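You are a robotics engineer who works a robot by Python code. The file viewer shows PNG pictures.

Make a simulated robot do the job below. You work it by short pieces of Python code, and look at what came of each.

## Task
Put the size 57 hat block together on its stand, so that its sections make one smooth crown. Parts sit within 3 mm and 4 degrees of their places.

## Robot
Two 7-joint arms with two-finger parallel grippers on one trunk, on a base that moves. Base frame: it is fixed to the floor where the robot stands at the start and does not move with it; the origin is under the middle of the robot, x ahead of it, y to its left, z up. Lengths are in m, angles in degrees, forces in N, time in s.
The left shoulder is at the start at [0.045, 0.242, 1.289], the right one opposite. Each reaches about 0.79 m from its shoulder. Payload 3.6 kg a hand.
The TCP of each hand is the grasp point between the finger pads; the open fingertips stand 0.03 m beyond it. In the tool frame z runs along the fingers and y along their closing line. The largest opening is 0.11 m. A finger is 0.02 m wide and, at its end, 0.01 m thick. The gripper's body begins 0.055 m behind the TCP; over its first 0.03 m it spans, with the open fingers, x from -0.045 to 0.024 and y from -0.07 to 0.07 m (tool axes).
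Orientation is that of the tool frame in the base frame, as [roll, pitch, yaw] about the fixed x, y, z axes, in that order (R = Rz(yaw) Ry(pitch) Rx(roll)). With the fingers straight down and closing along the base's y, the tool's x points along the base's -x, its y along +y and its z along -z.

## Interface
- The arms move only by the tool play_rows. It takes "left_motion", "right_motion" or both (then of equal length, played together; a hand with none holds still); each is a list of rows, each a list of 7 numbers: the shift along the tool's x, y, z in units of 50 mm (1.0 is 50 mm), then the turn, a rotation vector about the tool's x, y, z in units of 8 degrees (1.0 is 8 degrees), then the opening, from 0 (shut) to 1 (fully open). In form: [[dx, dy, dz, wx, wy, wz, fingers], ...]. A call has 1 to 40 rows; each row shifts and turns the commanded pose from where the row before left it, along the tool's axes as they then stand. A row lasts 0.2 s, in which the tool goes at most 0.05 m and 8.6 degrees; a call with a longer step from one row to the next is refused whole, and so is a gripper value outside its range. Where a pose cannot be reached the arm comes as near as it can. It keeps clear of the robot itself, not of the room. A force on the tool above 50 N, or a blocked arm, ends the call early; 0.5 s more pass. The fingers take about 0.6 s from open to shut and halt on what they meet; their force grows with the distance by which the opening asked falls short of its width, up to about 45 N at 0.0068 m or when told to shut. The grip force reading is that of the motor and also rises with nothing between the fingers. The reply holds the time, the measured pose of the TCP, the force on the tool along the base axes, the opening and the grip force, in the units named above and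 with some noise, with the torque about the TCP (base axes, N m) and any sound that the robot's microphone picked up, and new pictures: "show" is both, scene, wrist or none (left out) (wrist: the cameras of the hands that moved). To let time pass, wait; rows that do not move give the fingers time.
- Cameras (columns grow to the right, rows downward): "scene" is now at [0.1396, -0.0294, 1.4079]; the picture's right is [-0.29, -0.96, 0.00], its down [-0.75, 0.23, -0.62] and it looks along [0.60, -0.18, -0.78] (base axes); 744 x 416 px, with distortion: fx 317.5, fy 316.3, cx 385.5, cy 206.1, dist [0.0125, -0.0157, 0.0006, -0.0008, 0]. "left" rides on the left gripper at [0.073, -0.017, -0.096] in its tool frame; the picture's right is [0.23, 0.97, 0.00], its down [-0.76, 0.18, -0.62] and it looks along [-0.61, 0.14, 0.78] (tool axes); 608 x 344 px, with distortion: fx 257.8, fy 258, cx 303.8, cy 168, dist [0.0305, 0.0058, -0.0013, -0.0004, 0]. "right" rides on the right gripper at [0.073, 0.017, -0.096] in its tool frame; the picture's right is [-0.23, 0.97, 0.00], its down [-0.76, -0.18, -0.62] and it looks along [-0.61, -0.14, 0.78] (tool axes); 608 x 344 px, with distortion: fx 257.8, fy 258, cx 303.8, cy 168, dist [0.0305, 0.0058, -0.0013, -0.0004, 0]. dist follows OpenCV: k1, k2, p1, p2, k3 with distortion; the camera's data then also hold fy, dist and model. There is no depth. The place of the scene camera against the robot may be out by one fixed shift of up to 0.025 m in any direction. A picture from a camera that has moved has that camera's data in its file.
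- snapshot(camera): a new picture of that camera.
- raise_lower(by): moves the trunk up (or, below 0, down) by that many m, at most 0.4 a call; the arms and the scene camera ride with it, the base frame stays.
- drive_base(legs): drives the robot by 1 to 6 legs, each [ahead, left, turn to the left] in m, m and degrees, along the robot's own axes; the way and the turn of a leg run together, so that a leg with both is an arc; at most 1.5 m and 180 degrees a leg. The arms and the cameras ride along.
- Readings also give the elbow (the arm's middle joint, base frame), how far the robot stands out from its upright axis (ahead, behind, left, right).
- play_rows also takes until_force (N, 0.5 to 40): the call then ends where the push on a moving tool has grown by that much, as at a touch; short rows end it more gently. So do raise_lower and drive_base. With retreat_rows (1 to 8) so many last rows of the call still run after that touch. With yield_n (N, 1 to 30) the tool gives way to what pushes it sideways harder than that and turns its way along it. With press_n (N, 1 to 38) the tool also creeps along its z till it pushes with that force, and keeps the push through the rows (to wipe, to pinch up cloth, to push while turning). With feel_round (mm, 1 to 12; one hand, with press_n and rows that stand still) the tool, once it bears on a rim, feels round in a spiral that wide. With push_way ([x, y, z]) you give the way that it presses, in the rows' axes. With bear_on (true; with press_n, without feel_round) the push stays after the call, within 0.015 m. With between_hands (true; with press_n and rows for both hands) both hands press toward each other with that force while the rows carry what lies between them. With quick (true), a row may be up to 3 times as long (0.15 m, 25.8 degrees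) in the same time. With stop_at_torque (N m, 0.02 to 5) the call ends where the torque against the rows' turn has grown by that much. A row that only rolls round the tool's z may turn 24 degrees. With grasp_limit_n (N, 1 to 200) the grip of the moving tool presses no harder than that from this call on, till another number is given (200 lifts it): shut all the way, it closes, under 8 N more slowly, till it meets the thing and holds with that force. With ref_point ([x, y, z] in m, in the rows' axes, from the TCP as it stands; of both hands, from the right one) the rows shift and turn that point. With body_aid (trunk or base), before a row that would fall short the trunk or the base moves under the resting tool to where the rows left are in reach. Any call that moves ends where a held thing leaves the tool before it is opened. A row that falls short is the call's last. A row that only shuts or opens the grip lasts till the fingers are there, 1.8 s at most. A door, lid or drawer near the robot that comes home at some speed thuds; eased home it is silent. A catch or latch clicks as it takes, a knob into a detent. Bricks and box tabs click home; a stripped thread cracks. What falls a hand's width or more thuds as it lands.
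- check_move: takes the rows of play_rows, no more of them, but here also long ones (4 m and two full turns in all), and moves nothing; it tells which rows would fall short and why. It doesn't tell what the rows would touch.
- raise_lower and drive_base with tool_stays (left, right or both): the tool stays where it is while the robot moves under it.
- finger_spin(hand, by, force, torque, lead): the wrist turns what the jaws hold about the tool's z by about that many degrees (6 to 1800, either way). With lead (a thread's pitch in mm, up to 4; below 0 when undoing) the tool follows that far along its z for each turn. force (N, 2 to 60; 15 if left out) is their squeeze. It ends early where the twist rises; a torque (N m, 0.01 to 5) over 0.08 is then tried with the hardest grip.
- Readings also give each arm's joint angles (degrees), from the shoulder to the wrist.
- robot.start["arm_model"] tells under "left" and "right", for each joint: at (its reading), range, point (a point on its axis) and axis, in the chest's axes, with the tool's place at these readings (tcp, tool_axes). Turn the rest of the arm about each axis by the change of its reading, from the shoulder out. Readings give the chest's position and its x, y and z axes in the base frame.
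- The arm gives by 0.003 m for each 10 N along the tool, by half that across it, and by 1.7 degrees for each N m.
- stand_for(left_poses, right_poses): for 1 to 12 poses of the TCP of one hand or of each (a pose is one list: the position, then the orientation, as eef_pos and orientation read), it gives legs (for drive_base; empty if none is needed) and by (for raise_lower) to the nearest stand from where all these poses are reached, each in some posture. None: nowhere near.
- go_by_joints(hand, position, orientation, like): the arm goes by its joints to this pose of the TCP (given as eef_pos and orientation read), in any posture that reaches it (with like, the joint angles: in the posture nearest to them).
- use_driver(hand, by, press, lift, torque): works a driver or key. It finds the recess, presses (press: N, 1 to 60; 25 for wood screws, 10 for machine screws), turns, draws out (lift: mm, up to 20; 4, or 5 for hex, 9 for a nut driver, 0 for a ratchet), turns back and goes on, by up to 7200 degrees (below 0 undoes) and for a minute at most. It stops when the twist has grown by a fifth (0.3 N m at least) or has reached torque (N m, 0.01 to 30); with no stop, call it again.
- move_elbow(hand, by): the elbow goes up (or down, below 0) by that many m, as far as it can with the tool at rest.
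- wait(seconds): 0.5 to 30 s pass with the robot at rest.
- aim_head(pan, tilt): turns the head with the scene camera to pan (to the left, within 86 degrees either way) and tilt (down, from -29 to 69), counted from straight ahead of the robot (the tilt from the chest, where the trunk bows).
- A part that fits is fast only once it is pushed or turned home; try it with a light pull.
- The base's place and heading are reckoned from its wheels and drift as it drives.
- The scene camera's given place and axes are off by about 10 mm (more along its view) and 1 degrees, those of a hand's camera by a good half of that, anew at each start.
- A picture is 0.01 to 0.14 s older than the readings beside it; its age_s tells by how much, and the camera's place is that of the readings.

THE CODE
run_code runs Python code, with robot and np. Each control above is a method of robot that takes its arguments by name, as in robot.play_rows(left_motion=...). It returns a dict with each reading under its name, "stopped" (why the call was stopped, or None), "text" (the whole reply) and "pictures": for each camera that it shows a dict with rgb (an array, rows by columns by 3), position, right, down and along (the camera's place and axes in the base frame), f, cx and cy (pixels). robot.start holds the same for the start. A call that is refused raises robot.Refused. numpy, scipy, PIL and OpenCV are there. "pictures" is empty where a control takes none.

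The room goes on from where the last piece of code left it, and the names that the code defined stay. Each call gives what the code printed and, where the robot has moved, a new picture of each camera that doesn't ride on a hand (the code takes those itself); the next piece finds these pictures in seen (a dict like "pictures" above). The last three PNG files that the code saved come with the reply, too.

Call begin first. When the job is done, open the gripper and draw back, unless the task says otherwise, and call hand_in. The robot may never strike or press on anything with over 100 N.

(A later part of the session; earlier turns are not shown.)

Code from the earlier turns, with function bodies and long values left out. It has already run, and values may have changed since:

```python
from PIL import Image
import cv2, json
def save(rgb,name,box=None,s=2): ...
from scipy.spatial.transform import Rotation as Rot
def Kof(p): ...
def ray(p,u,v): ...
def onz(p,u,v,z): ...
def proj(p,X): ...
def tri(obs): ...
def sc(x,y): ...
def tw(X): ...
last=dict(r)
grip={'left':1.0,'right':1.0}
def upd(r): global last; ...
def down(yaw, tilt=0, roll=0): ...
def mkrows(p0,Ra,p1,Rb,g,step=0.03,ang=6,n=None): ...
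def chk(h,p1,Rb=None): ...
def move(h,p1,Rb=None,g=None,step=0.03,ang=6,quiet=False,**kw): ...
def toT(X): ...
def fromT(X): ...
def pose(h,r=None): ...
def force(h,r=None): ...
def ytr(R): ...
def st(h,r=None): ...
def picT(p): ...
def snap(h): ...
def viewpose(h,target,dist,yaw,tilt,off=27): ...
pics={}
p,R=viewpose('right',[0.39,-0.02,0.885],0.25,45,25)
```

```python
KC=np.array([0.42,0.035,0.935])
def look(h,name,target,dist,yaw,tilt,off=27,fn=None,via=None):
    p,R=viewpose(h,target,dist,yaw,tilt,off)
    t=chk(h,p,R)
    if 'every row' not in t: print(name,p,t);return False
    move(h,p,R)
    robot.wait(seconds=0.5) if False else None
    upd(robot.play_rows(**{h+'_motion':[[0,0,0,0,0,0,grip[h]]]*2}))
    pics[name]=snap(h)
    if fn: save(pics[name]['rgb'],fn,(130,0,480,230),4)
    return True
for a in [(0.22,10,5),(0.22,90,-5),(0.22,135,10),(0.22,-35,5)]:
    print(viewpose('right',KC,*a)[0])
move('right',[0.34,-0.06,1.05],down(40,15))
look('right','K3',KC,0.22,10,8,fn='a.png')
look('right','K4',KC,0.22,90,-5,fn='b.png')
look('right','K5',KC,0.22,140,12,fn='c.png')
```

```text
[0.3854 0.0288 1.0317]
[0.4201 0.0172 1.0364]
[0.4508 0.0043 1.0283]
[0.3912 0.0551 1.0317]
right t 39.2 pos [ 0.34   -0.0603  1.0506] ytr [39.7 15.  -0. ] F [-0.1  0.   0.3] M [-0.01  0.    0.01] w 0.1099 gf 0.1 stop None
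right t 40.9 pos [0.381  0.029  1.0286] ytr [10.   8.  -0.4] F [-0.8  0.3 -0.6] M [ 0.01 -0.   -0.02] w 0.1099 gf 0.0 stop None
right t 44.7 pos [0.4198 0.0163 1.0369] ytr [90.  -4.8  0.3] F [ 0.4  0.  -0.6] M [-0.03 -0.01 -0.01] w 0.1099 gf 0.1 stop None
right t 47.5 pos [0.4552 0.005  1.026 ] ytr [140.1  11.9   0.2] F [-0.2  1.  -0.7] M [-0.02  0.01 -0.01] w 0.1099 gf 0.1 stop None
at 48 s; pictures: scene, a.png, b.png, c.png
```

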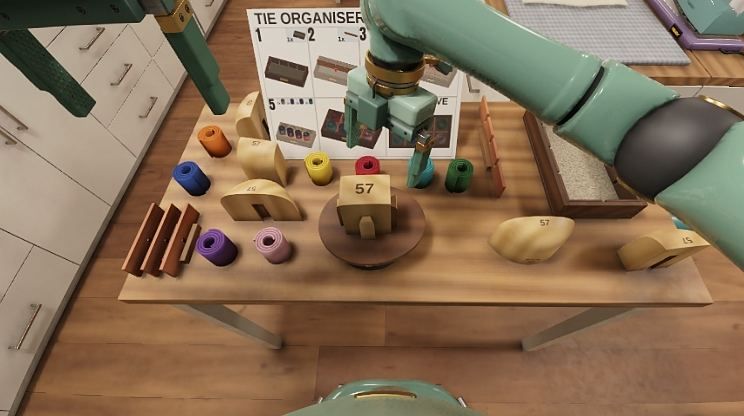

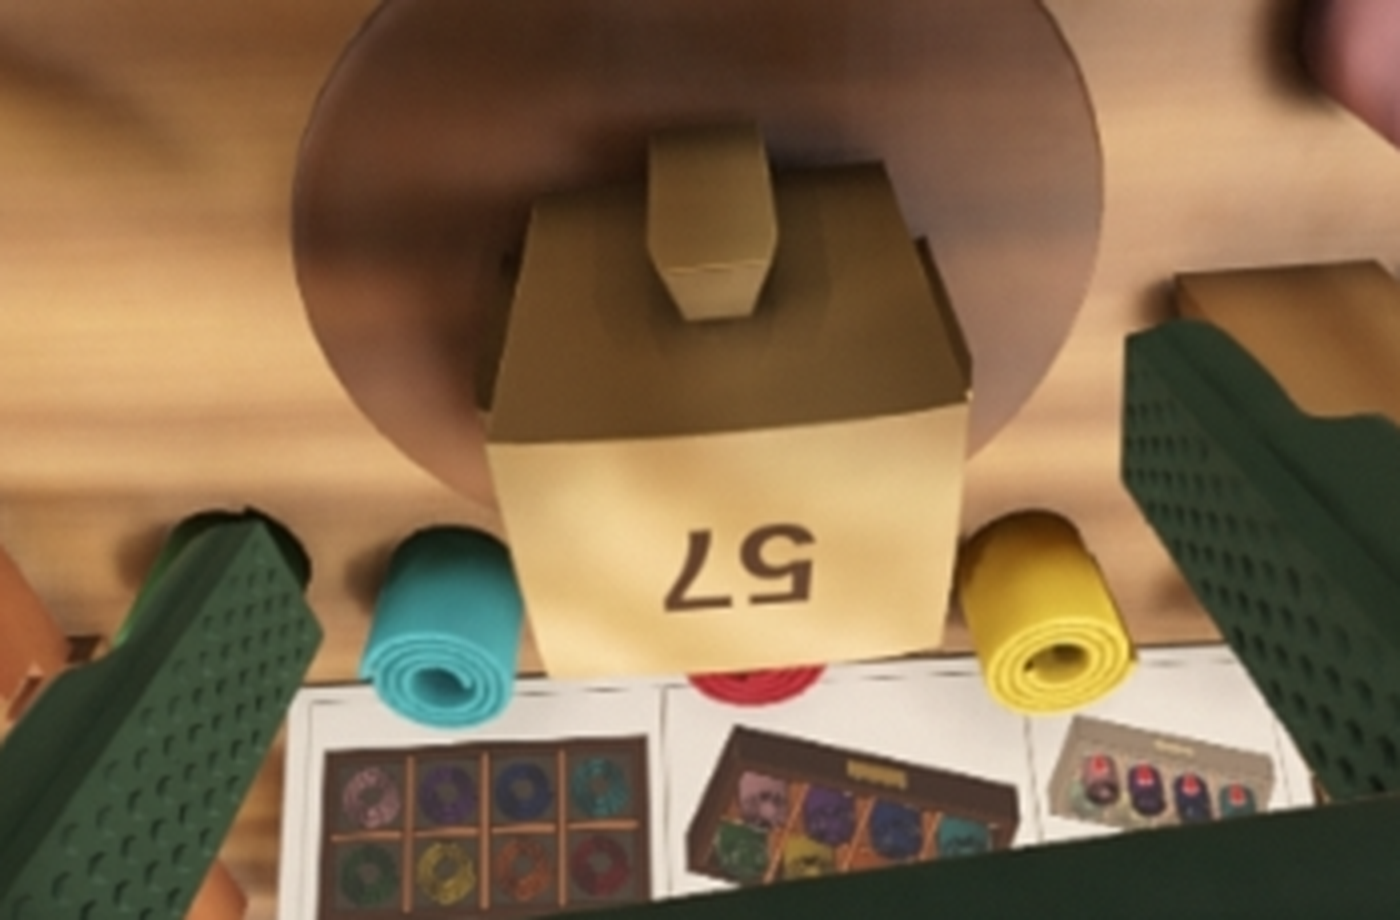

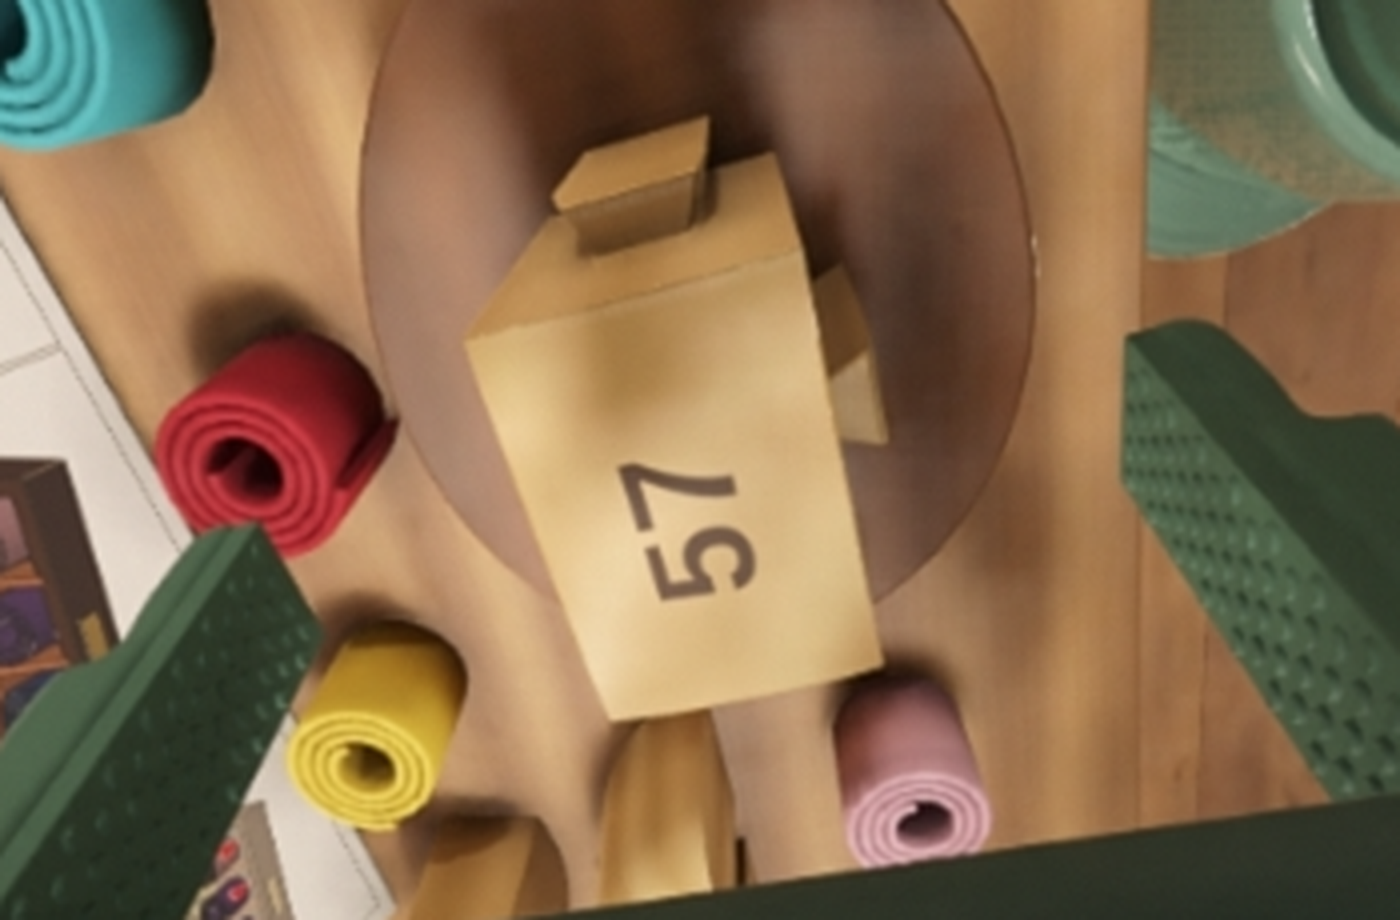

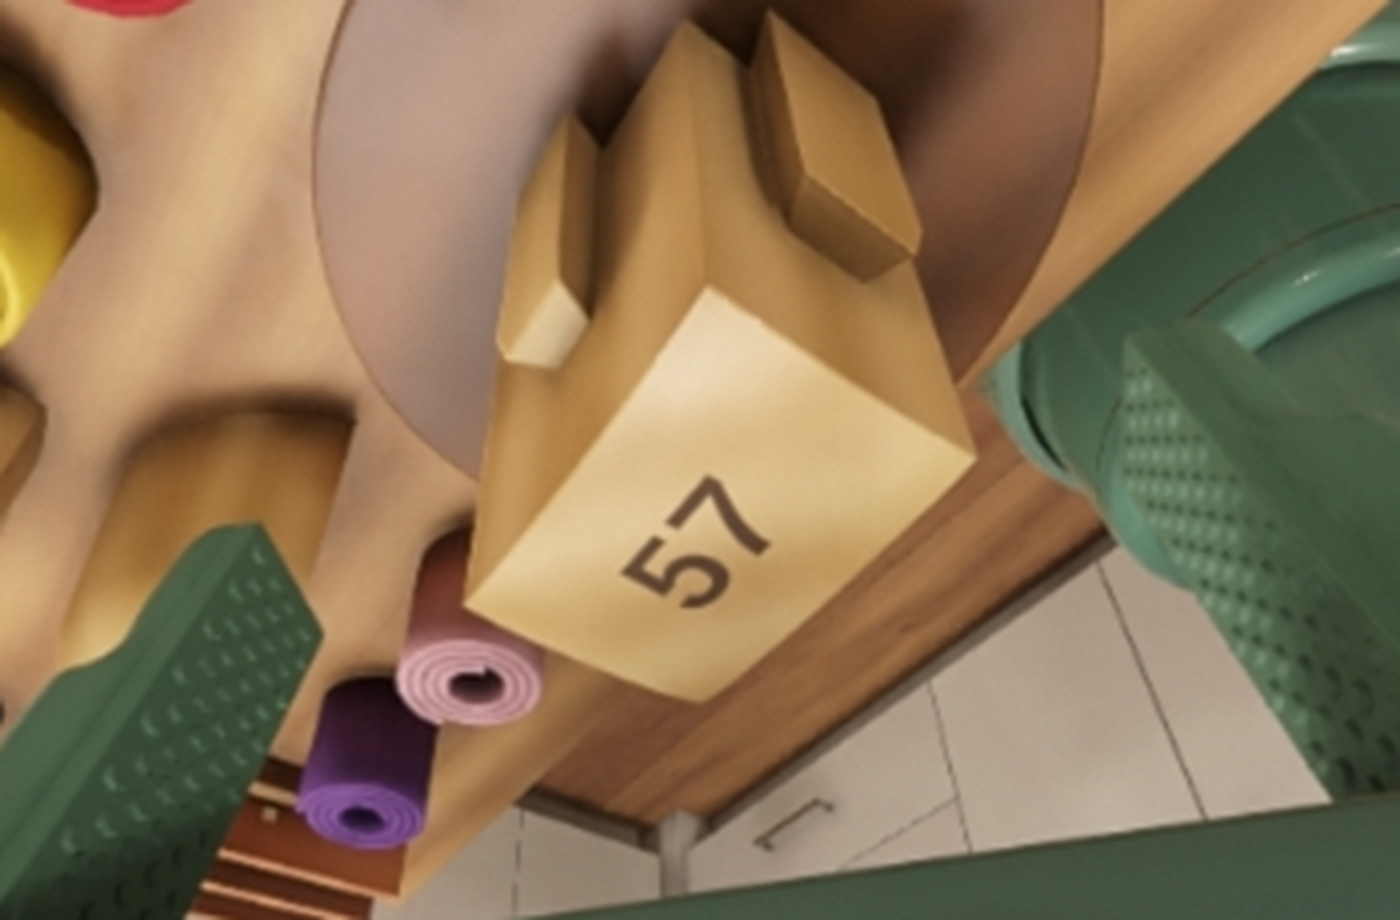

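```python
move('left',[0.40,0.36,1.15],down(0))
move('right',[0.42,0.01,1.05],down(60,0))
move('right',[0.40,0.04,1.05],down(0,0))
look('right','K6',KC,0.22,-50,8,fn='a.png')
print(last['text'])
```

```text
left t 49.9 pos [0.4006 0.3605 1.1512] ytr [ 0.3 -0.1 -0.1] F [-0.  -0.2 -0.6] M [ 0.03 -0.01 -0.01] w 0.1099 gf 0.1 stop None
right t 53.0 pos [0.4198 0.01   1.0502] ytr [60.   0.5 -0.3] F [-0.3  0.6 -0.1] M [-0.01  0.    0.  ] w 0.1099 gf 0.2 stop None
right t 55.5 pos [0.3994 0.0413 1.052 ] ytr [ 0.1 -0.1 -0.3] F [-0.5  0.1  1. ] M [-0.03 -0.01  0.01] w 0.1099 gf 0.0 stop None
right t 57.7 pos [0.3947 0.0647 1.0282] ytr [-50.2   7.7  -0.2] F [-0.3  0.4 -0.1] M [ 0.02 -0.01  0.  ] w 0.1099 gf 0.1 stop None
time: 58.1
left_eef_pos: [0.4021, 0.024, 1.1511]
left_orientation: [-180.0, 0.0, -151.3]
left_contact_force: [-0.5, 0.3, 0.3]
left_mean force: [-0.36, 0.13, -0.28]
left_moment: [0.01, -0.01, 0.03]
left_width: 0.1099
left_finger_force: 0.1
left_joint angles: [102.2, 71.5, -90.0, 112.8, 135.3, -118.3, 81.6]
left_elbow: [0.1154, 0.0605, 1.3094]
right_eef_pos: [0.5378, -0.2392, 1.0281]
right_orientation: [-179.8, 7.8, 158.3]
right_contact_force: [0.5, 0.2, 0.6]
right_mean force: [-0.31, 0.41, 0.13]
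right_moment: [0.01, -0.02, 0.0]
right_width: 0.1099
right_finger_force: 0.0
right_joint angles: [94.8, -3.1, -104.2, 87.7, 116.7, -98.5, 172.0]
right_elbow: [0.6216, -0.487, 1.2867]
right joints allow a turn about the tool's z of: [30.0, -360.0]
trunk travel left (down, up): [-0.405, 0.358]
robot x, y, heading: [0.2213, -0.4838, 28.4]
stands out: [0.46, 0.301, 0.595, 0.298]
chest position: [0.2411, -0.4733, 1.2911]
chest axes: [[0.8748, 0.4793, -0.0708], [-0.4806, 0.877, -0.0003], [0.062, 0.0343, 0.9975]]
head pan, tilt: [0.0, 58.0]
at 58 s; pictures: scene, a.png
```

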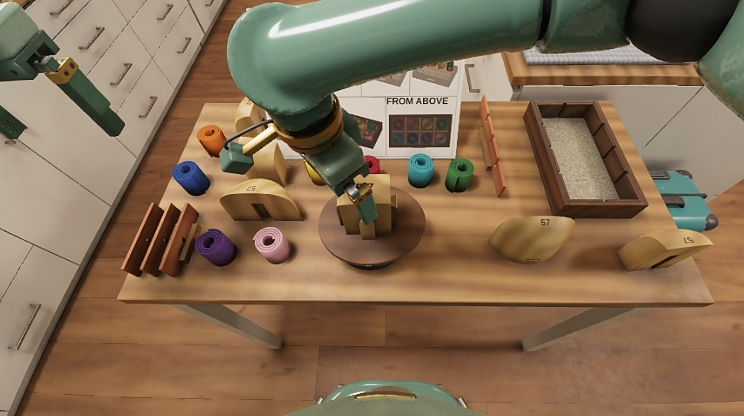

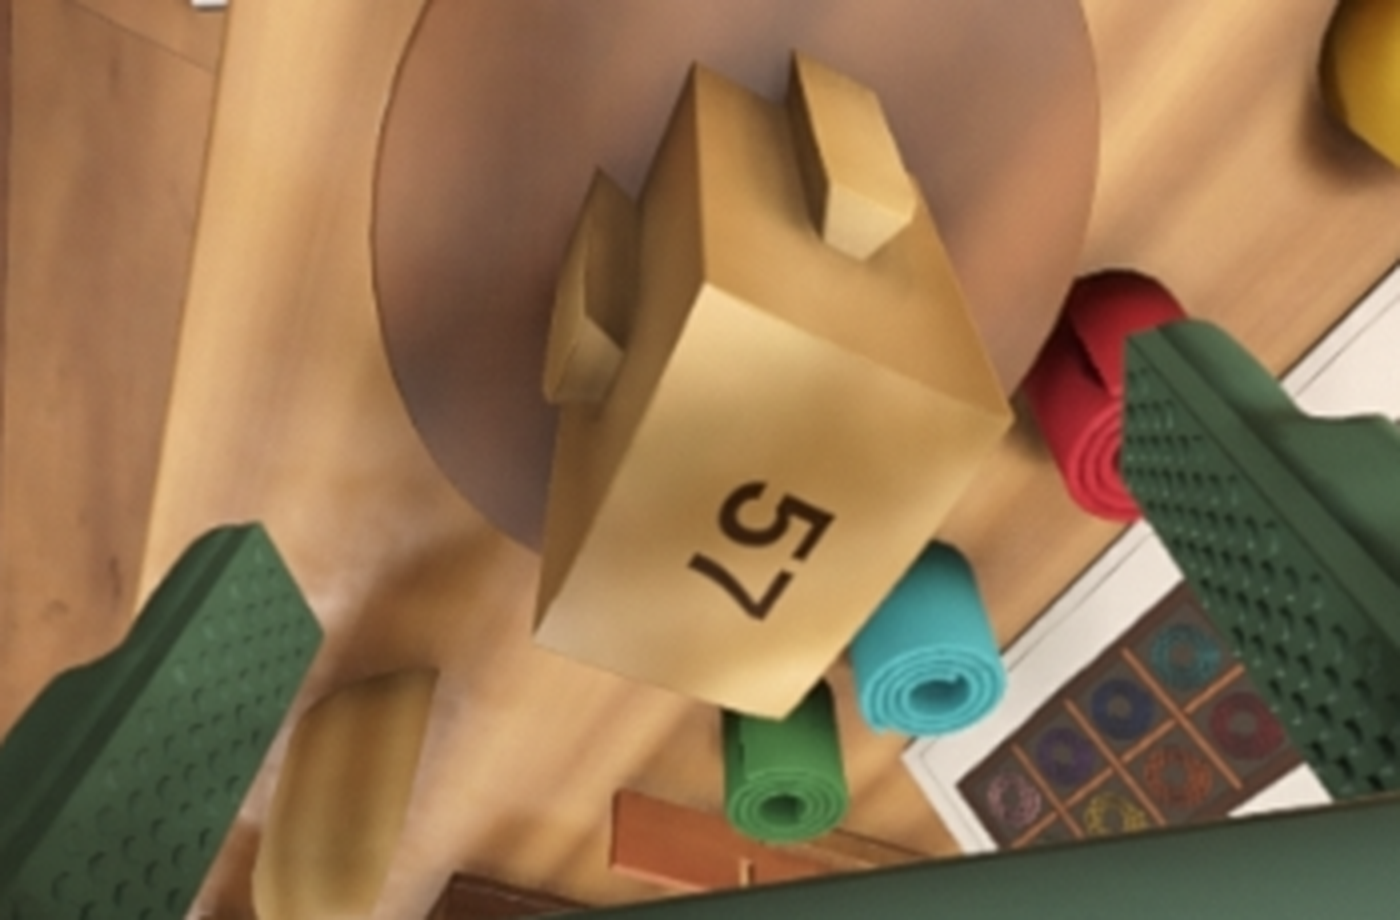

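```python
from scipy.optimize import least_squares
def z4(x,y,x0=130,y0=0,s=4): return (x0+(x+0.5)/s-0.5,y0+(y+0.5)/s-0.5)
OBS={
'K3':dict(tNR=(488,444),tNL=(968,402),tFR=(549,679),tFL=(944,646),bNR=(533,205),bNL=(885,161),NtoR=(664,271),NtoL=(765,262),NtiR=(686,320),NtiL=(752,315),NboR=(651,134),NboL=(757,124)),
'K4':dict(tFR=(467,343),tNR=(804,251),tFL=(611,721),tNL=(884,665),bNR=(775,152),RboF=(585,153),RboN=(709,116),RtoF=(564,211),RtoN=(697,174),RtiF=(581,256),RtiN=(690,226)),
'K5':dict(tFR=(709,286),tNR=(976,457),tFL=(465,605),tNL=(702,703),bFR=(686,19),RboF=(770,10),RboN=(877,98),RtoF=(805,177),RtoN=(914,256),RtiF=(787,219),RtiN=(865,282)),
'K6':dict(tNL=(707,283),tFL=(1013,417),tNR=(534,641),tFR=(781,719),bNL=(695,61),NboL=(599,167),NtoL=(585,315),NtoR=(553,403),NtiL=(623,353)),
'K1':dict(bFR=(651,497),bNR=(842,447),tFR=(683,848),tNR=(914,805),RboF=(681,463),RboN=(786,435),RtoF=(713,686),RtoN=(814,661)),
'K2':dict(bNR=(751,401),tNR=(805,777),tFR=(673,857),tNL=(1064,814),bNL=(976,478),RboN=(686,420),RboF=(633,483),NboR=(863,405),NboL=(931,431)),
'E1':dict(EbL=(865,64),EbR=(531,190),EtL=(963,402),EtR=(528,529),EgtL=(756,323),EgtR=(673,351),boxt=(757,604)),
'E2':dict(EbL=(689,47),EbR=(508,254),EtL=(705,226),EtR=(470,458),EgtR=(561,293),EgtL=(604,250),boxt=(795,521),boxb=(781,429)),
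'D1':dict(EbL=(253,199),EbR=(49,321),EtL=(194,483),EgtR=(74,451),EgtL=(121,426),boxt=(352,626),boxb=(359,513)),
}
def corr(p,c):
    R=np.array([p['right'],p['down'],p['along']],float).T
    u,_,vt=np.linalg.svd(R);R=u@vt
    q=dict(p);q['position']=np.array(p['position'])+R@np.array(c[:3])
    R2=R@Rot.from_rotvec(c[3:6]).as_matrix()
    q['right'],q['down'],q['along']=R2.T
    return q
def BA(OBS,sp=0.0004,sr=0.08,fixed=None):
    names=sorted({n for o in OBS.values() for n in o});views=list(OBS)
    X0=[]
    for n in names:
        ob=[(pics[v],*z4(*OBS[v][n])) for v in views if n in OBS[v]]
        X0.append(fixed[n] if fixed and n in fixed else tri(ob)[0])
    def res(x,det=False):
        c=x[:6];dv=x[6:6+6*len(views)].reshape(-1,6);X=x[6+6*len(views):].reshape(-1,3)
        out=[c[:3]/0.005,c[3:]/np.radians(0.6),dv[:,:3].ravel()/sp,dv[:,3:].ravel()/np.radians(sr)]
        if fixed:
            for n in fixed:
                if n in names: out.append((X[names.index(n)]-fixed[n])/0.0005)
        for i,v in enumerate(views):
            q=corr(pics[v],c+dv[i]);ns=list(OBS[v])
            e=proj(q,X[[names.index(n) for n in ns]])-np.array([z4(*OBS[v][n]) for n in ns])
            if det: print(v,np.sqrt((e**2).mean()).round(2),(dv[i,:3]*1000).round(1),np.degrees(dv[i,3:]).round(2),{n:tuple(k.round(1)) for n,k in zip(ns,e) if np.abs(k).max()>0.8})
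            out.append(e.ravel()/0.4)
        return np.concatenate(out)
    s=least_squares(res,np.r_[np.zeros(6+6*len(views)),np.ravel(X0)],x_scale=0.001,loss='soft_l1',f_scale=2)
    res(s.x,True)
    cov=np.linalg.inv(s.jac.T@s.jac)
    print('cam',s.x[:3]*1000,np.degrees(s.x[3:6]),'sd',np.sqrt(np.diag(cov))[:3]*1000,np.degrees(np.sqrt(np.diag(cov))[3:6]))
    return s.x[:6],dict(zip(names,s.x[6+6*len(views):].reshape(-1,3)))
cR,PT=BA(OBS)
for n,X in PT.items(): print(n,X)
```

```text
K3 0.39 [ 0.1 -0.3  0.2] [ 0.1  -0.01  0.04] {'bNR': (np.float64(0.4), np.float64(-1.3))}
K4 0.34 [-0.6 -0.  -0. ] [-0.04 -0.03 -0.04] {'RboF': (np.float64(0.8), np.float64(0.2))}
K5 0.22 [0.4 0.2 0.1] [0.   0.04 0.03] {}
K6 0.24 [ 0.   0.  -0.1] [0.01 0.01 0.02] {}
K1 0.23 [-0.3 -0.1  0.1] [ 0.01 -0.05  0.02] {}
K2 0.34 [ 0.2  0.2 -0.2] [-0.04  0.04 -0.09] {'bNR': (np.float64(-0.9), np.float64(0.4))}
E1 0.23 [ 0.1 -0.1  0.1] [-0.02  0.02  0.  ] {}
E2 0.37 [-0.1  0.1  0.1] [-0.02 -0.04 -0.02] {'EgtR': (np.float64(-0.1), np.float64(1.2))}
D1 0.17 [-0.  -0.  -0.1] [0.02 0.   0.02] {}
cam [2.8071 3.945  8.2186] [ 0.3193 -0.4483 -0.314 ] sd [0.6477 1.508  2.1477] [0.1427 0.1721 0.144 ]
EbL [ 0.3477 -0.4455  0.7994]
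EbR [ 0.3567 -0.5248  0.7986]
EgtL [ 0.3515 -0.4768  0.8666]
EgtR [ 0.3535 -0.4935  0.8663]
EtL [ 0.3484 -0.445   0.9008]
EtR [ 0.3572 -0.5245  0.9012]
NboL [0.3841 0.046  0.8622]
NboR [0.3847 0.0222 0.8627]
NtiL [0.3944 0.041  0.9289]
NtiR [-1.0997  0.086   3.8437]
NtoL [0.3855 0.0437 0.9266]
NtoR [0.386  0.025  0.9281]
RboF [ 0.4393 -0.0151  0.8623]
RboN [ 0.4099 -0.0162  0.8631]
RtiF [ 0.4357 -0.0059  0.9304]
RtiN [ 0.4151 -0.0052  0.9276]
RtoF [ 0.4371 -0.0131  0.929 ]
RtoN [ 0.4119 -0.0138  0.9284]
bFR [ 0.4519 -0.0034  0.8615]
bNL [0.3942 0.0747 0.861 ]
bNR [ 0.3968 -0.0059  0.8637]
boxb [ 0.4609 -0.4943  0.8023]
boxt [ 0.4623 -0.4939  0.8519]
tFL [0.4497 0.0764 0.9632]
tFR [ 0.4518 -0.003   0.9644]
tNL [0.3942 0.0743 0.9634]
tNR [ 0.3964 -0.0046  0.9642]
at 58 s; pictures: none, as the robot has not moved
```

```python
def intool(p,c):
    h=p['cam'];t,R=pose(h,p['state']);q=corr(p,c)
    q['position']=R.inv().apply(q['position']-t)
    for k in('right','down','along'): q[k]=R.inv().apply(q[k])
    return q
for c in (np.zeros(6),cR):
    q=intool(pics['K6'],c);print(q['position'],q['right'],q['down'],q['along'])
    for xy,y in [((1127,338),0.055),((1122,478),0.055),((259,522),-0.055),((323,635),-0.055)]:
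        o,d=ray(q,*z4(*xy));print(o+d*(y-o[1])/d[1])
for k in pics:
    q=intool(pics[k],np.zeros(6));print(k,q['position'],q['along'])
save(pics['K6']['rgb'],'a.png',None,2.4)
```

```text
[ 0.073   0.0164 -0.0958] [-0.2266  0.974  -0.    ] [-0.7618 -0.1772 -0.6232] [-0.6069 -0.1412  0.7821]
[0.0178 0.055  0.0233]
[-0.0008  0.055   0.0234]
[ 0.0186 -0.055   0.0227]
[-0.     -0.055   0.0225]
[ 0.0644  0.0173 -0.0918] [-0.2271  0.9738  0.0095] [-0.7664 -0.1727 -0.6188] [-0.6009 -0.1478  0.7855]
[0.0099 0.055  0.0284]
[-0.0087  0.055   0.0287]
[ 0.011  -0.055   0.0264]
[-0.0076 -0.055   0.0263]
E1 [ 0.0742  0.0162 -0.0967] [-0.6082 -0.1415  0.7811]
E2 [ 0.0738  0.0167 -0.0957] [-0.6071 -0.1408  0.782 ]
D1 [ 0.0736  0.0174 -0.0966] [-0.6071 -0.1397  0.7822]
K1 [ 0.0715  0.0194 -0.098 ] [-0.6079 -0.1421  0.7812]
K2 [ 0.0733  0.017  -0.0965] [-0.6081 -0.142   0.781 ]
K3 [ 0.0741  0.0159 -0.0966] [-0.6068 -0.1415  0.7821]
K4 [ 0.0727  0.0192 -0.0953] [-0.6061 -0.1412  0.7828]
K5 [ 0.0717  0.0173 -0.0954] [-0.6075 -0.1422  0.7815]
K6 [ 0.073   0.0164 -0.0958] [-0.6069 -0.1412  0.7821]
at 58 s; pictures: a.png
```

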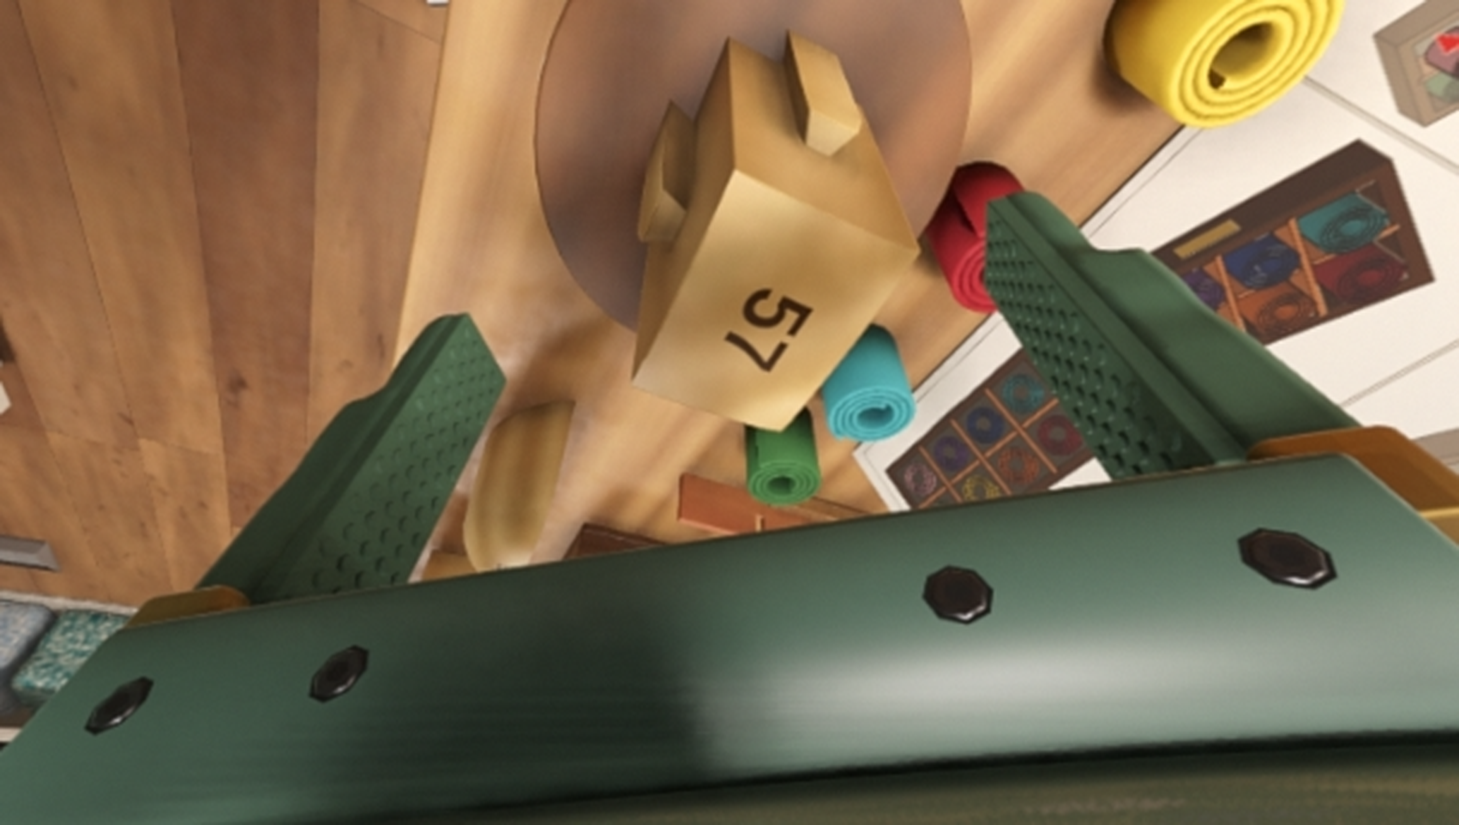

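```python
CAL={'right':cR,'left':np.zeros(6),'scene':np.zeros(6)}
def P(name): p=pics[name];return corr(p,CAL[p['cam']])
K0=np.array([0.4231,0.0357,0.862]);KY=1.65;KR=Rot.from_euler('z',KY,degrees=True)
def toK(X): return KR.inv().apply(np.array(X)-K0)
def fromK(X): return KR.apply(np.array(X,float))+K0
def onplane(p,u,v,X0,n):
    o,d=ray(p,u,v);n=np.array(n,float);return o+d*((np.array(X0)-o)@n)/(d@n)
for n in PT:
    if n[0] in 'NRbt' and n[:3]!='box': print(n,(toK(PT[n])*1000).round(1))
print('left rail')
for n,xy,z in [('boN',(795,49),0),('boF',(875,93),0),('toN',(832,183),.0665),('toF',(909,218),.0665),('tiN',(824,240),.0665),('tiF',(864,259),.0665)]:
    print(n,(toK(onz(P('K6'),*z4(*xy),0.862+z))*1000).round(1))
print('far rail')
for n,xy,z in [('boR',(570,112),0),('toR',(557,281),.0665),('toL',(506,358),.0665),('tiR',(588,322),.0665),('tiL',(556,368),.0665)]:
    print(n,(toK(onz(P('K5'),*z4(*xy),0.862+z))*1000).round(1))
print('near rail')
for n,xy,z in [('toR',(664,271),.0665),('toL',(765,262),.0665),('tiR',(686,320),.0665),('tiL',(752,315),.0665)]:
    print(n,(toK(onz(P('K3'),*z4(*xy),0.862+z))*1000).round(1))
for n,xy in [('sR',(648,245)),('sL',(778,234))]:
    print(n,(toK(onplane(P('K3'),*z4(*xy),fromK([-0.0388,0,0]),KR.apply([1,0,0])))*1000).round(1))
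print('C groove from K2')
for xy in [(1103,549),(1118,565),(1139,563),(1146,686),(1177,694),(1073,538)]:
    print(onz(P('K2'),*z4(*xy),0.80))
for i in range(4):
    upd(robot.wait(seconds=0.5));st('right')
```

```text
NboL [-38.7  11.4   0.2]
NboR [-38.8 -12.4   0.7]
NtiL [-28.5   6.1  66.9]
NtiR [-1520.7    94.1  2981.7]
NtoL [-37.4   9.   64.6]
NtoR [-37.4  -9.6  66.1]
RboF [ 14.7 -51.2   0.3]
RboN [-14.7 -51.5   1.1]
RtiF [ 11.4 -42.   68.4]
RtiN [ -9.1 -40.7  65.6]
RtoF [ 12.6 -49.2  67. ]
RtoN [-12.6 -49.2  66.4]
bFR [ 27.6 -39.9  -0.5]
bNL [-27.8  39.8  -1. ]
bNR [-27.5 -40.8   1.7]
tFL [ 27.8  40.  101.2]
tFR [ 27.6 -39.5 102.4]
tNL [-27.8  39.4 101.4]
tNR [-27.9 -39.5 102.2]
left rail
boN [-9.7 50.7  0. ]
boF [10.2 50.7  0. ]
toN [-8.1 49.4 66.5]
toF [ 7.  50.  66.5]
tiN [-4.5 40.6 66.5]
tiF [ 3.7 40.6 66.5]
far rail
boR [ 39.1 -11.    0. ]
toR [38.1 -9.5 66.5]
toL [38.5  9.4 66.5]
tiR [29.5 -5.7 66.5]
tiL [29.6  6.  66.5]
near rail
toR [-37.4  -9.6  66.5]
toL [-37.4   8.7  66.5]
tiR [-27.7  -6.5  66.5]
tiL [-27.6   5.9  66.5]
sR [-38.8 -12.5  58.5]
sL [-38.8  11.6  58.8]
C groove from K2
[0.4558 0.2362 0.8   ]
[0.4614 0.2541 0.8   ]
[0.456  0.2619 0.8   ]
[0.5384 0.3815 0.8   ]
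[0.5378 0.4097 0.8   ]
[0.4559 0.2163 0.8   ]
right t 58.6 pos [0.3947 0.0644 1.0281] ytr [-50.1   7.8  -0.2] F [-0.2  0.6  0.2] M [-0.04 -0.01 -0.02] w 0.1099 gf 0.0 stop None
right t 59.1 pos [0.3947 0.0644 1.0281] ytr [-50.1   7.8  -0.2] F [-0.7 -0.3 -0.2] M [-0.01 -0.03  0.01] w 0.1099 gf 0.1 stop None
right t 59.6 pos [0.3947 0.0644 1.0281] ytr [-50.1   7.8  -0.2] F [-0.4  0.1 -1.1] M [0.01 0.03 0.02] w 0.1099 gf 0.0 stop None
right t 60.1 pos [0.3947 0.0644 1.0281] ytr [-50.1   7.8  -0.2] F [ 0.2 -0.5  1. ] M [ 0.01 -0.02  0.  ] w 0.1099 gf 0.1 stop None
at 60 s; pictures: scene
```

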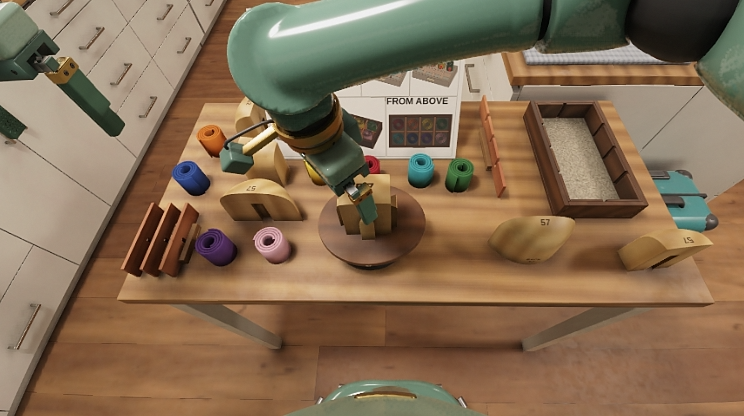

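```python
move('right',[0.42,-0.05,1.06],down(0,0))
move('right',[0.43,-0.25,1.03],down(80,0))
DC=np.array([0.41,-0.29,0.85])
look('right','D2',DC,0.24,85,0,fn='a.png')
look('right','D3',[0.43,-0.29,0.85],0.22,165,15,fn='b.png')
look('right','E3',[0.39,-0.485,0.85],0.23,160,15,fn='c.png')
```

```text
right t 62.4 pos [ 0.4202 -0.0514  1.06  ] ytr [ 0.3 -0.1  0.5] F [ 0.5  0.4 -0.6] M [ 0.01 -0.    0.  ] w 0.1099 gf 0.1 stop None
right t 65.5 pos [ 0.4281 -0.2505  1.0318] ytr [80.  -0.2 -0.3] F [-0.7  0.2  0. ] M [ 0.   -0.06 -0.02] w 0.1099 gf 0.1 stop None
right t 66.8 pos [ 0.407  -0.3234  0.9669] ytr [84.9 -0.   0. ] F [0.3 0.3 0.4] M [ 0.02 -0.08  0.01] w 0.1099 gf 0.1 stop None
right t 70.6 pos [ 0.4803 -0.3051  0.9394] ytr [164.8  15.4  -0.3] F [-0.5  0.5  0.8] M [ 0.   -0.01 -0.01] w 0.1099 gf 0.0 stop None
right t 72.9 pos [ 0.4457 -0.5045  0.9464] ytr [160.2  14.9   0. ] F [-0.2 -0.7  0.1] M [ 0.04 -0.01 -0.01] w 0.1099 gf 0.0 stop None
at 73 s; pictures: scene, a.png, b.png, c.png
```

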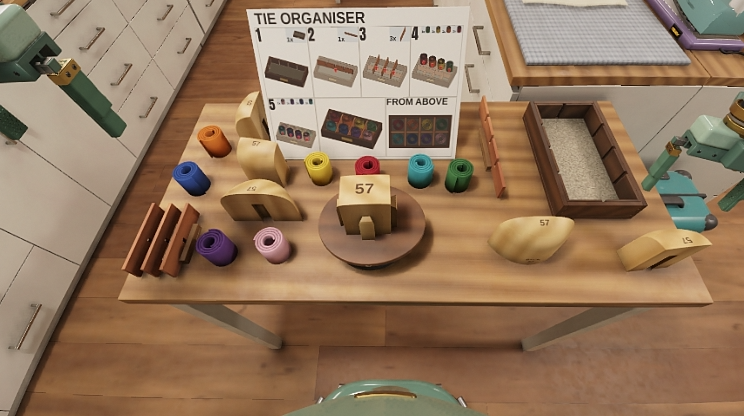

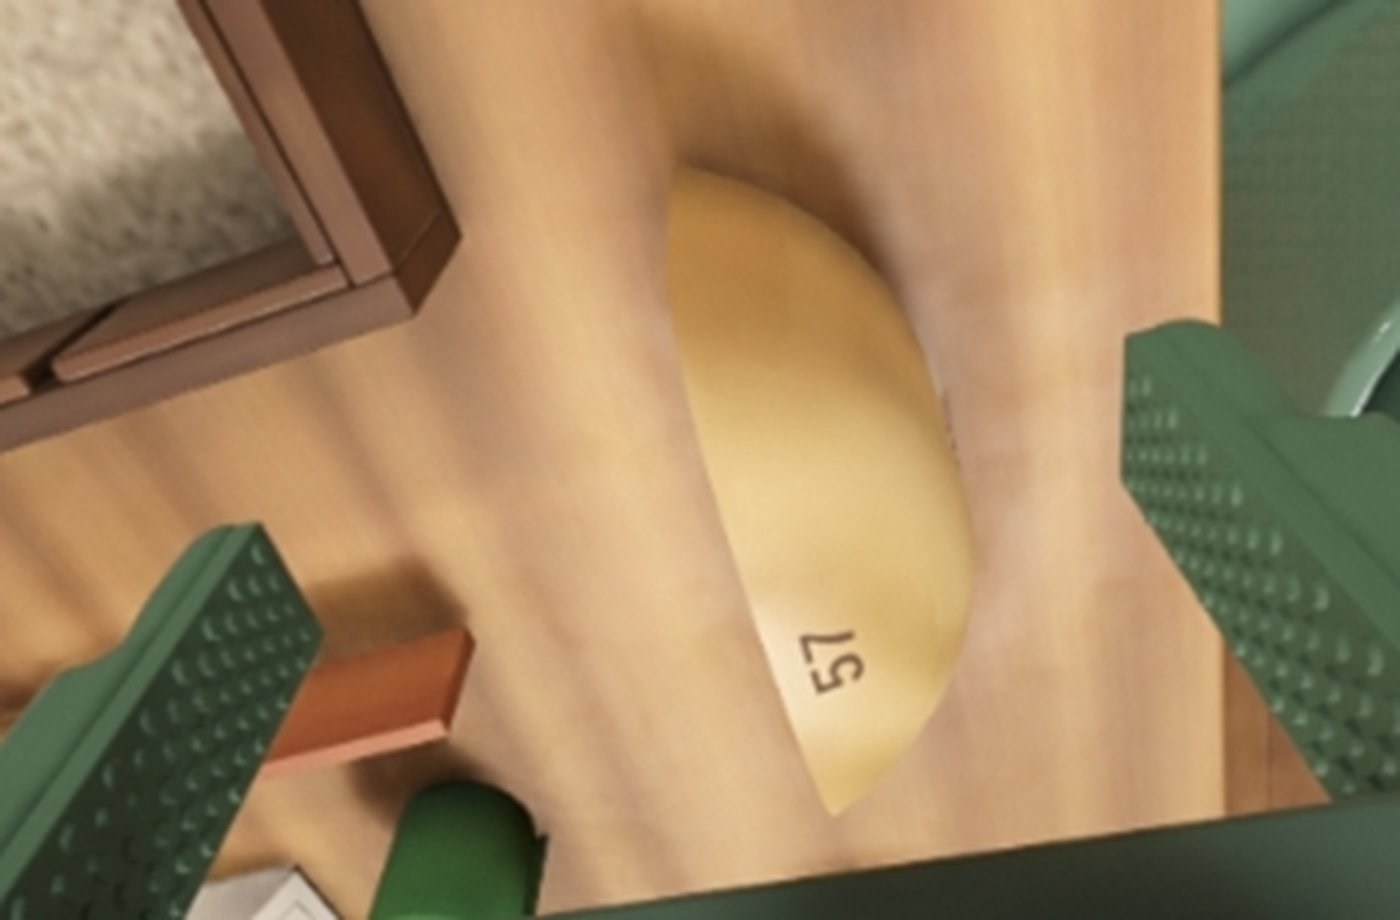

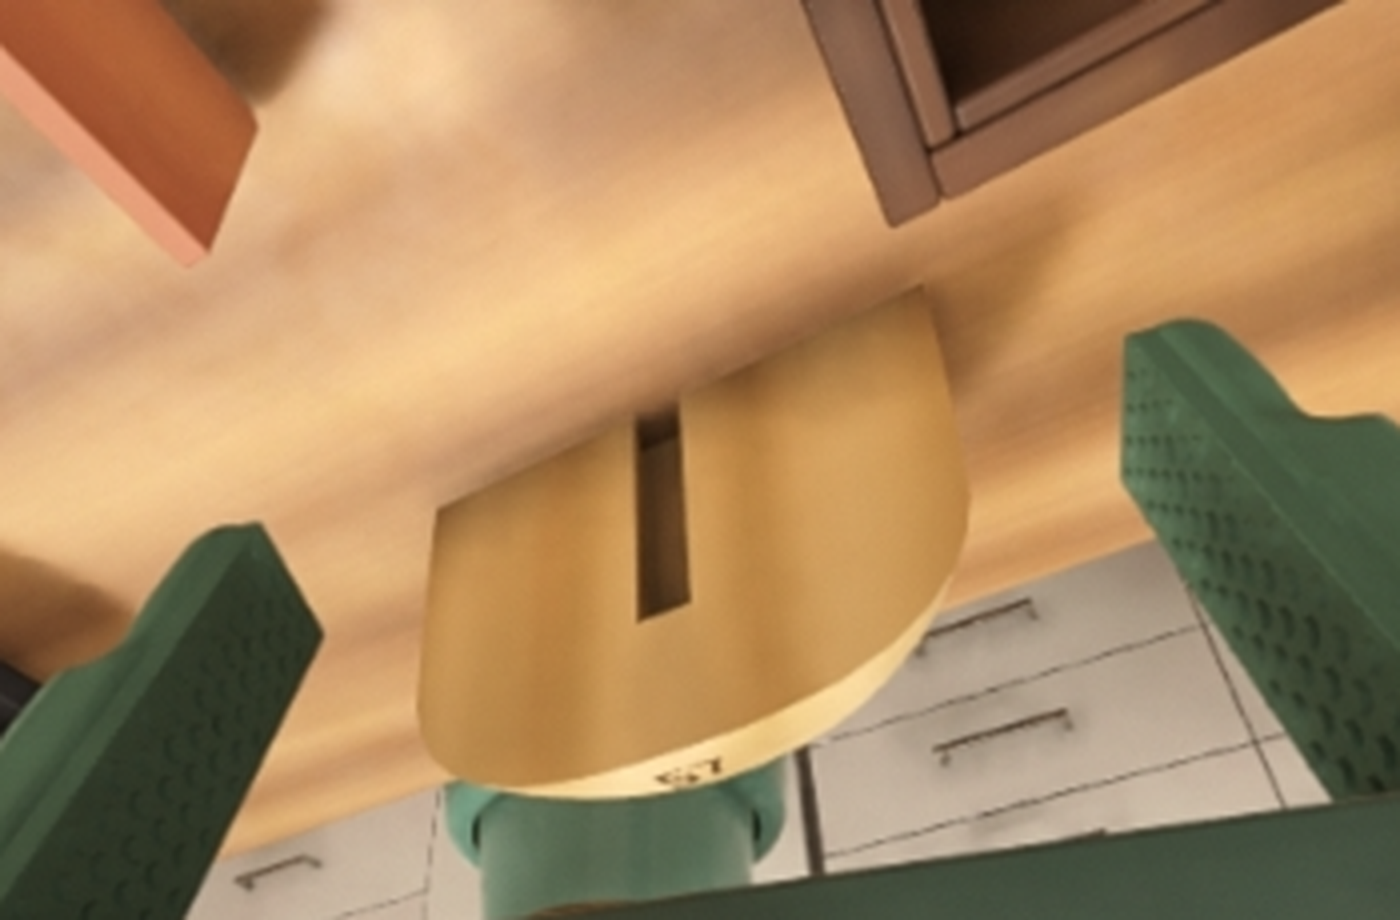

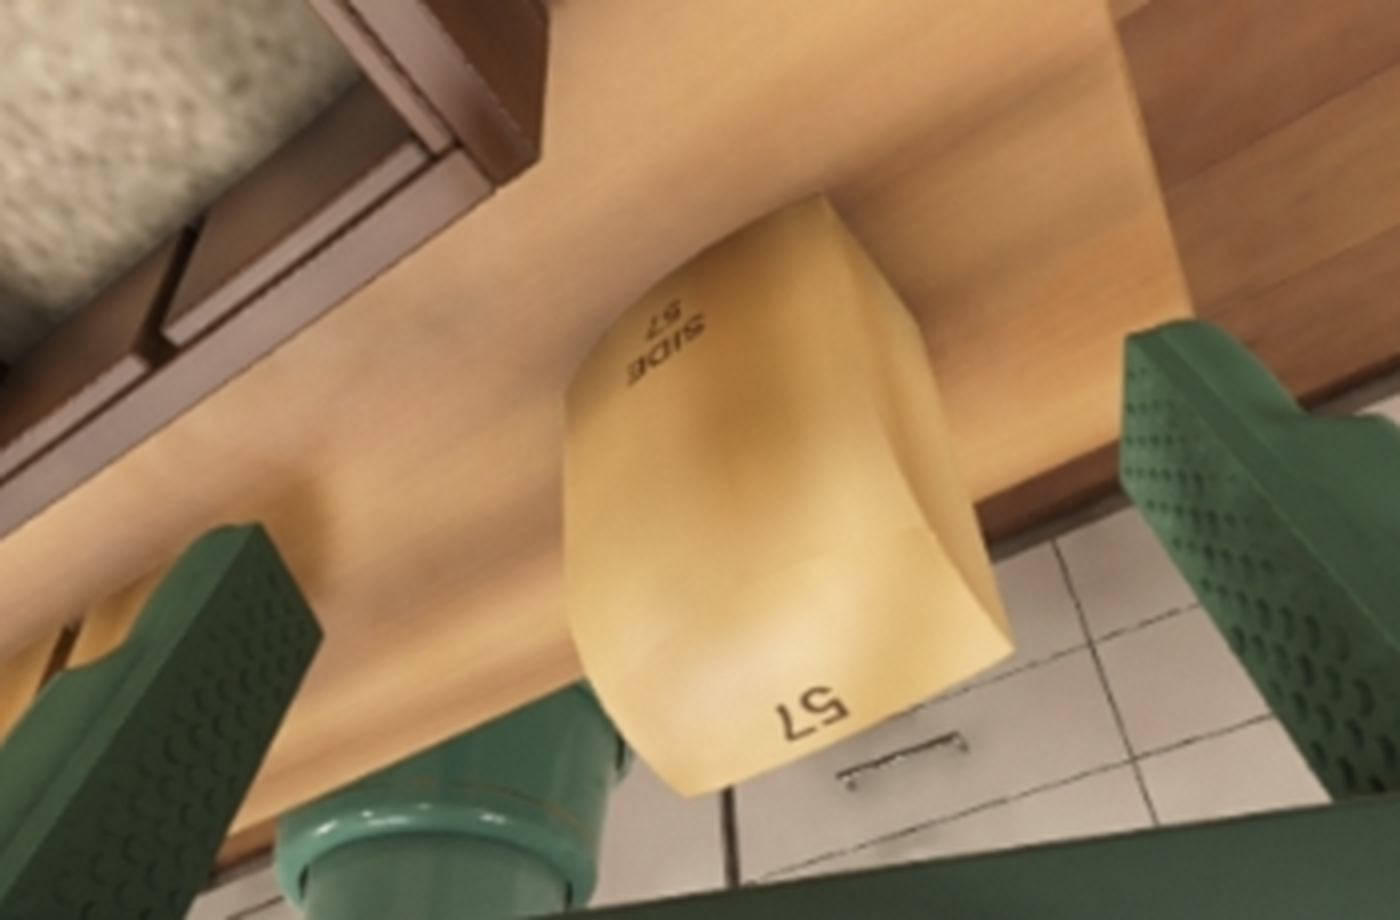

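```python
OBS['E3']=dict(EtR=(1014,650),EtL=(688,797))
OBS['D2']=dict(boxtL=(413,316),boxbL=(461,236),divt=(448,735),divb=(470,630),DbR=(676,163))
OBS['D3']=dict(boxtL=(893,227),divt=(190,267),divb=(258,126),DbR=(922,285))
OBS['E2'].update(boxtL=(1320,207),boxbL=(1243,125))
OBS['E3'].update(boxt=(540,159))
OBS['K3'].pop('NtiR',None)
cR,PT=BA(OBS);CAL['right']=cR
for n,X in PT.items(): print(n,X)
ZT=0.80
p=P('D3')
a=onz(p,*z4(922,285),ZT);b=onz(p,*z4(437,510),ZT);print('D corners',a,b,np.linalg.norm(a-b),np.degrees(np.arctan2(-(b-a)[0],(b-a)[1])))
nD=np.cross(b-a,[0,0,1]);nD/=np.linalg.norm(nD);eD=(b-a)/np.linalg.norm(b-a);mD=(a+b)/2
for xy in [(680,400),(635,418),(691,601),(638,623),(970,500),(940,585),(880,660),(790,713),(690,752),(560,780),(460,775),(418,710)]:
    X=onplane(p,*z4(*xy),a,nD);print(xy,((X-mD)@eD*1000).round(1),((X[2]-ZT)*1000).round(1))
p=P('E3')
for xy in [(822,192),(567,392),(690,265),(920,328)]: print(onz(p,*z4(*xy),ZT))
```

```text
K3 0.41 [ 0.1 -0.3  0.2] [ 0.09 -0.    0.04] {'bNR': (np.float64(0.4), np.float64(-1.3))}
K4 0.35 [-0.6 -0.  -0. ] [-0.04 -0.03 -0.04] {'RboF': (np.float64(0.8), np.float64(0.2))}
K5 0.22 [0.5 0.2 0.1] [0.01 0.05 0.03] {}
K6 0.24 [ 0.1  0.1 -0.1] [0.   0.02 0.02] {}
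K1 0.23 [-0.2 -0.2  0.1] [ 0.02 -0.03  0.02] {}
K2 0.34 [ 0.3  0.2 -0.2] [-0.04  0.05 -0.09] {'bNR': (np.float64(-0.9), np.float64(0.4))}
E1 0.26 [ 0.2 -0.1  0.1] [-0.03  0.05 -0.01] {}
E2 0.34 [-0.2  0.   0.1] [-0.   -0.09 -0.02] {'EgtR': (np.float64(-0.1), np.float64(1.2))}
D1 0.22 [-0.1  0.1 -0.1] [-0.01 -0.04  0.  ] {}
E3 0.16 [-0.1  0.1 -0.2] [-0.01 -0.02  0.01] {}
D2 0.2 [ 0.2 -0.2  0.2] [0.02 0.03 0.04] {}
D3 0.13 [-0.2  0.2 -0.1] [-0.01 -0.01 -0.03] {}
cam [2.9282 3.9874 7.6672] [ 0.2653 -0.5196 -0.2596] sd [0.5943 1.1905 1.3231] [0.1263 0.1555 0.1227]
DbR [ 0.4069 -0.3346  0.798 ]
EbL [ 0.347  -0.4455  0.8008]
EbR [ 0.3557 -0.5244  0.8003]
EgtL [ 0.3506 -0.4767  0.8677]
EgtR [ 0.3526 -0.4932  0.8676]
EtL [ 0.3478 -0.4451  0.9014]
EtR [ 0.3563 -0.5241  0.9022]
NboL [0.3841 0.046  0.8624]
NboR [0.3847 0.0221 0.8629]
NtiL [0.3944 0.041  0.9291]
NtoL [0.3855 0.0437 0.9269]
NtoR [0.3859 0.025  0.9283]
RboF [ 0.4393 -0.0152  0.8625]
RboN [ 0.4099 -0.0163  0.8633]
RtiF [ 0.4357 -0.0061  0.9306]
RtiN [ 0.4152 -0.0053  0.9278]
RtoF [ 0.4371 -0.0132  0.9292]
RtoN [ 0.4119 -0.0139  0.9287]
bFR [ 0.4519 -0.0035  0.8617]
bNL [0.3943 0.0748 0.8612]
bNR [ 0.3968 -0.006   0.8639]
boxb [ 0.4596 -0.4943  0.8038]
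boxbL [ 0.4598 -0.3367  0.804 ]
boxt [ 0.4594 -0.4932  0.8547]
boxtL [ 0.46   -0.3362  0.8552]
divb [ 0.5079 -0.2343  0.8061]
divt [ 0.5077 -0.2303  0.8494]
tFL [0.4499 0.0764 0.9635]
tFR [ 0.4519 -0.0032  0.9647]
tNL [0.3942 0.0744 0.9637]
tNR [ 0.3963 -0.0047  0.9645]
D corners [ 0.4083 -0.3347  0.8   ] [ 0.4093 -0.1948  0.8   ] 0.1398918766807279 -0.40408230225874303
(680, 400) -6.7 0.8
(635, 418) 6.4 -0.3
(691, 601) -6.4 67.1
(638, 623) 6.7 67.6
(970, 500) -66.9 68.7
(940, 585) -57.6 86.1
(880, 660) -43.9 98.1
(790, 713) -25.4 103.1
(690, 752) -4.2 104.5
(560, 780) 25.7 101.1
(460, 775) 52.1 91.3
(418, 710) 66.9 68.6
[ 0.3997 -0.5203  0.8   ]
[ 0.3904 -0.442   0.8   ]
[ 0.4018 -0.4872  0.8   ]
[ 0.3554 -0.5247  0.8   ]
at 73 s; pictures: none, as the robot has not moved
```

```python
def still(h,n=2,**kw): return upd(robot.play_rows(**{h+'_motion':[[0,0,0,0,0,0,grip[h]]]*n},**kw))
def goto(h,p1,Rb,tol=0.0005,it=3,**kw):
    move(h,p1,Rb,quiet=True,**kw)
    if last['stopped']: return
    still(h,3)
    for i in range(it):
        p,R=pose(h)
        e=np.linalg.norm(p-p1);a=np.degrees((R.inv()*Rb).magnitude())
        if e<tol and a<0.2: break
        if e>0.01: print('far off',e,last['text']);break
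        move(h,p1,Rb,quiet=True);still(h,2)
    st(h)
move('right',[0.44,-0.49,1.0],down(160,5))
move('right',[0.39,-0.485,1.0],down(80,0))
gE=np.array([0.3718,-0.4826,0.876]);RE=down(6.3)
print(chk('right',gE+[0,0,0.09],RE))
goto('right',gE+[0,0,0.09],RE)
pics['E4']=snap('right')
def draw(name,pts,fn,box=(130,0,480,230),s=4,lines=()):
    p=P(name);im=Image.fromarray(np.asarray(p['rgb']).astype(np.uint8)).crop(box);im=im.resize((im.width*s,im.height*s),Image.LANCZOS);a=np.array(im)
    f=lambda X:[(int(round((u-box[0]+0.5)*s-0.5)),int(round((v-box[1]+0.5)*s-0.5))) for u,v in proj(p,X)]
    if len(pts):
        for q in f(pts): cv2.drawMarker(a,q,(0,0,255),cv2.MARKER_CROSS,12,1)
    for l in lines:
        q=f(l)
        for i in range(len(q)-1): cv2.line(a,q[i],q[i+1],(0,255,255),1,cv2.LINE_AA)
    Image.fromarray(a).save(fn)
draw('E4',[PT[n] for n in PT if n[0]=='E'],'a.png')
```

```text
right t 74.3 pos [ 0.439  -0.4906  1.001 ] ytr [159.7   5.1   0.2] F [0.6 0.3 0.4] M [-0.01 -0.03 -0.01] w 0.1099 gf 0.0 stop None
right t 77.6 pos [ 0.3897 -0.4844  0.9987] ytr [79.8  0.3  0. ] F [0.6 0.6 0.5] M [-0.   -0.01  0.  ] w 0.1099 gf 0.1 stop None
every row is in reach
right t 81.1 pos [ 0.3719 -0.4827  0.9662] ytr [ 6.4 -0.1 -0.1] F [0.  0.2 0.7] M [-0.01 -0.03  0.01] w 0.1099 gf 0.0 stop None
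at 81 s; pictures: scene, a.png
```

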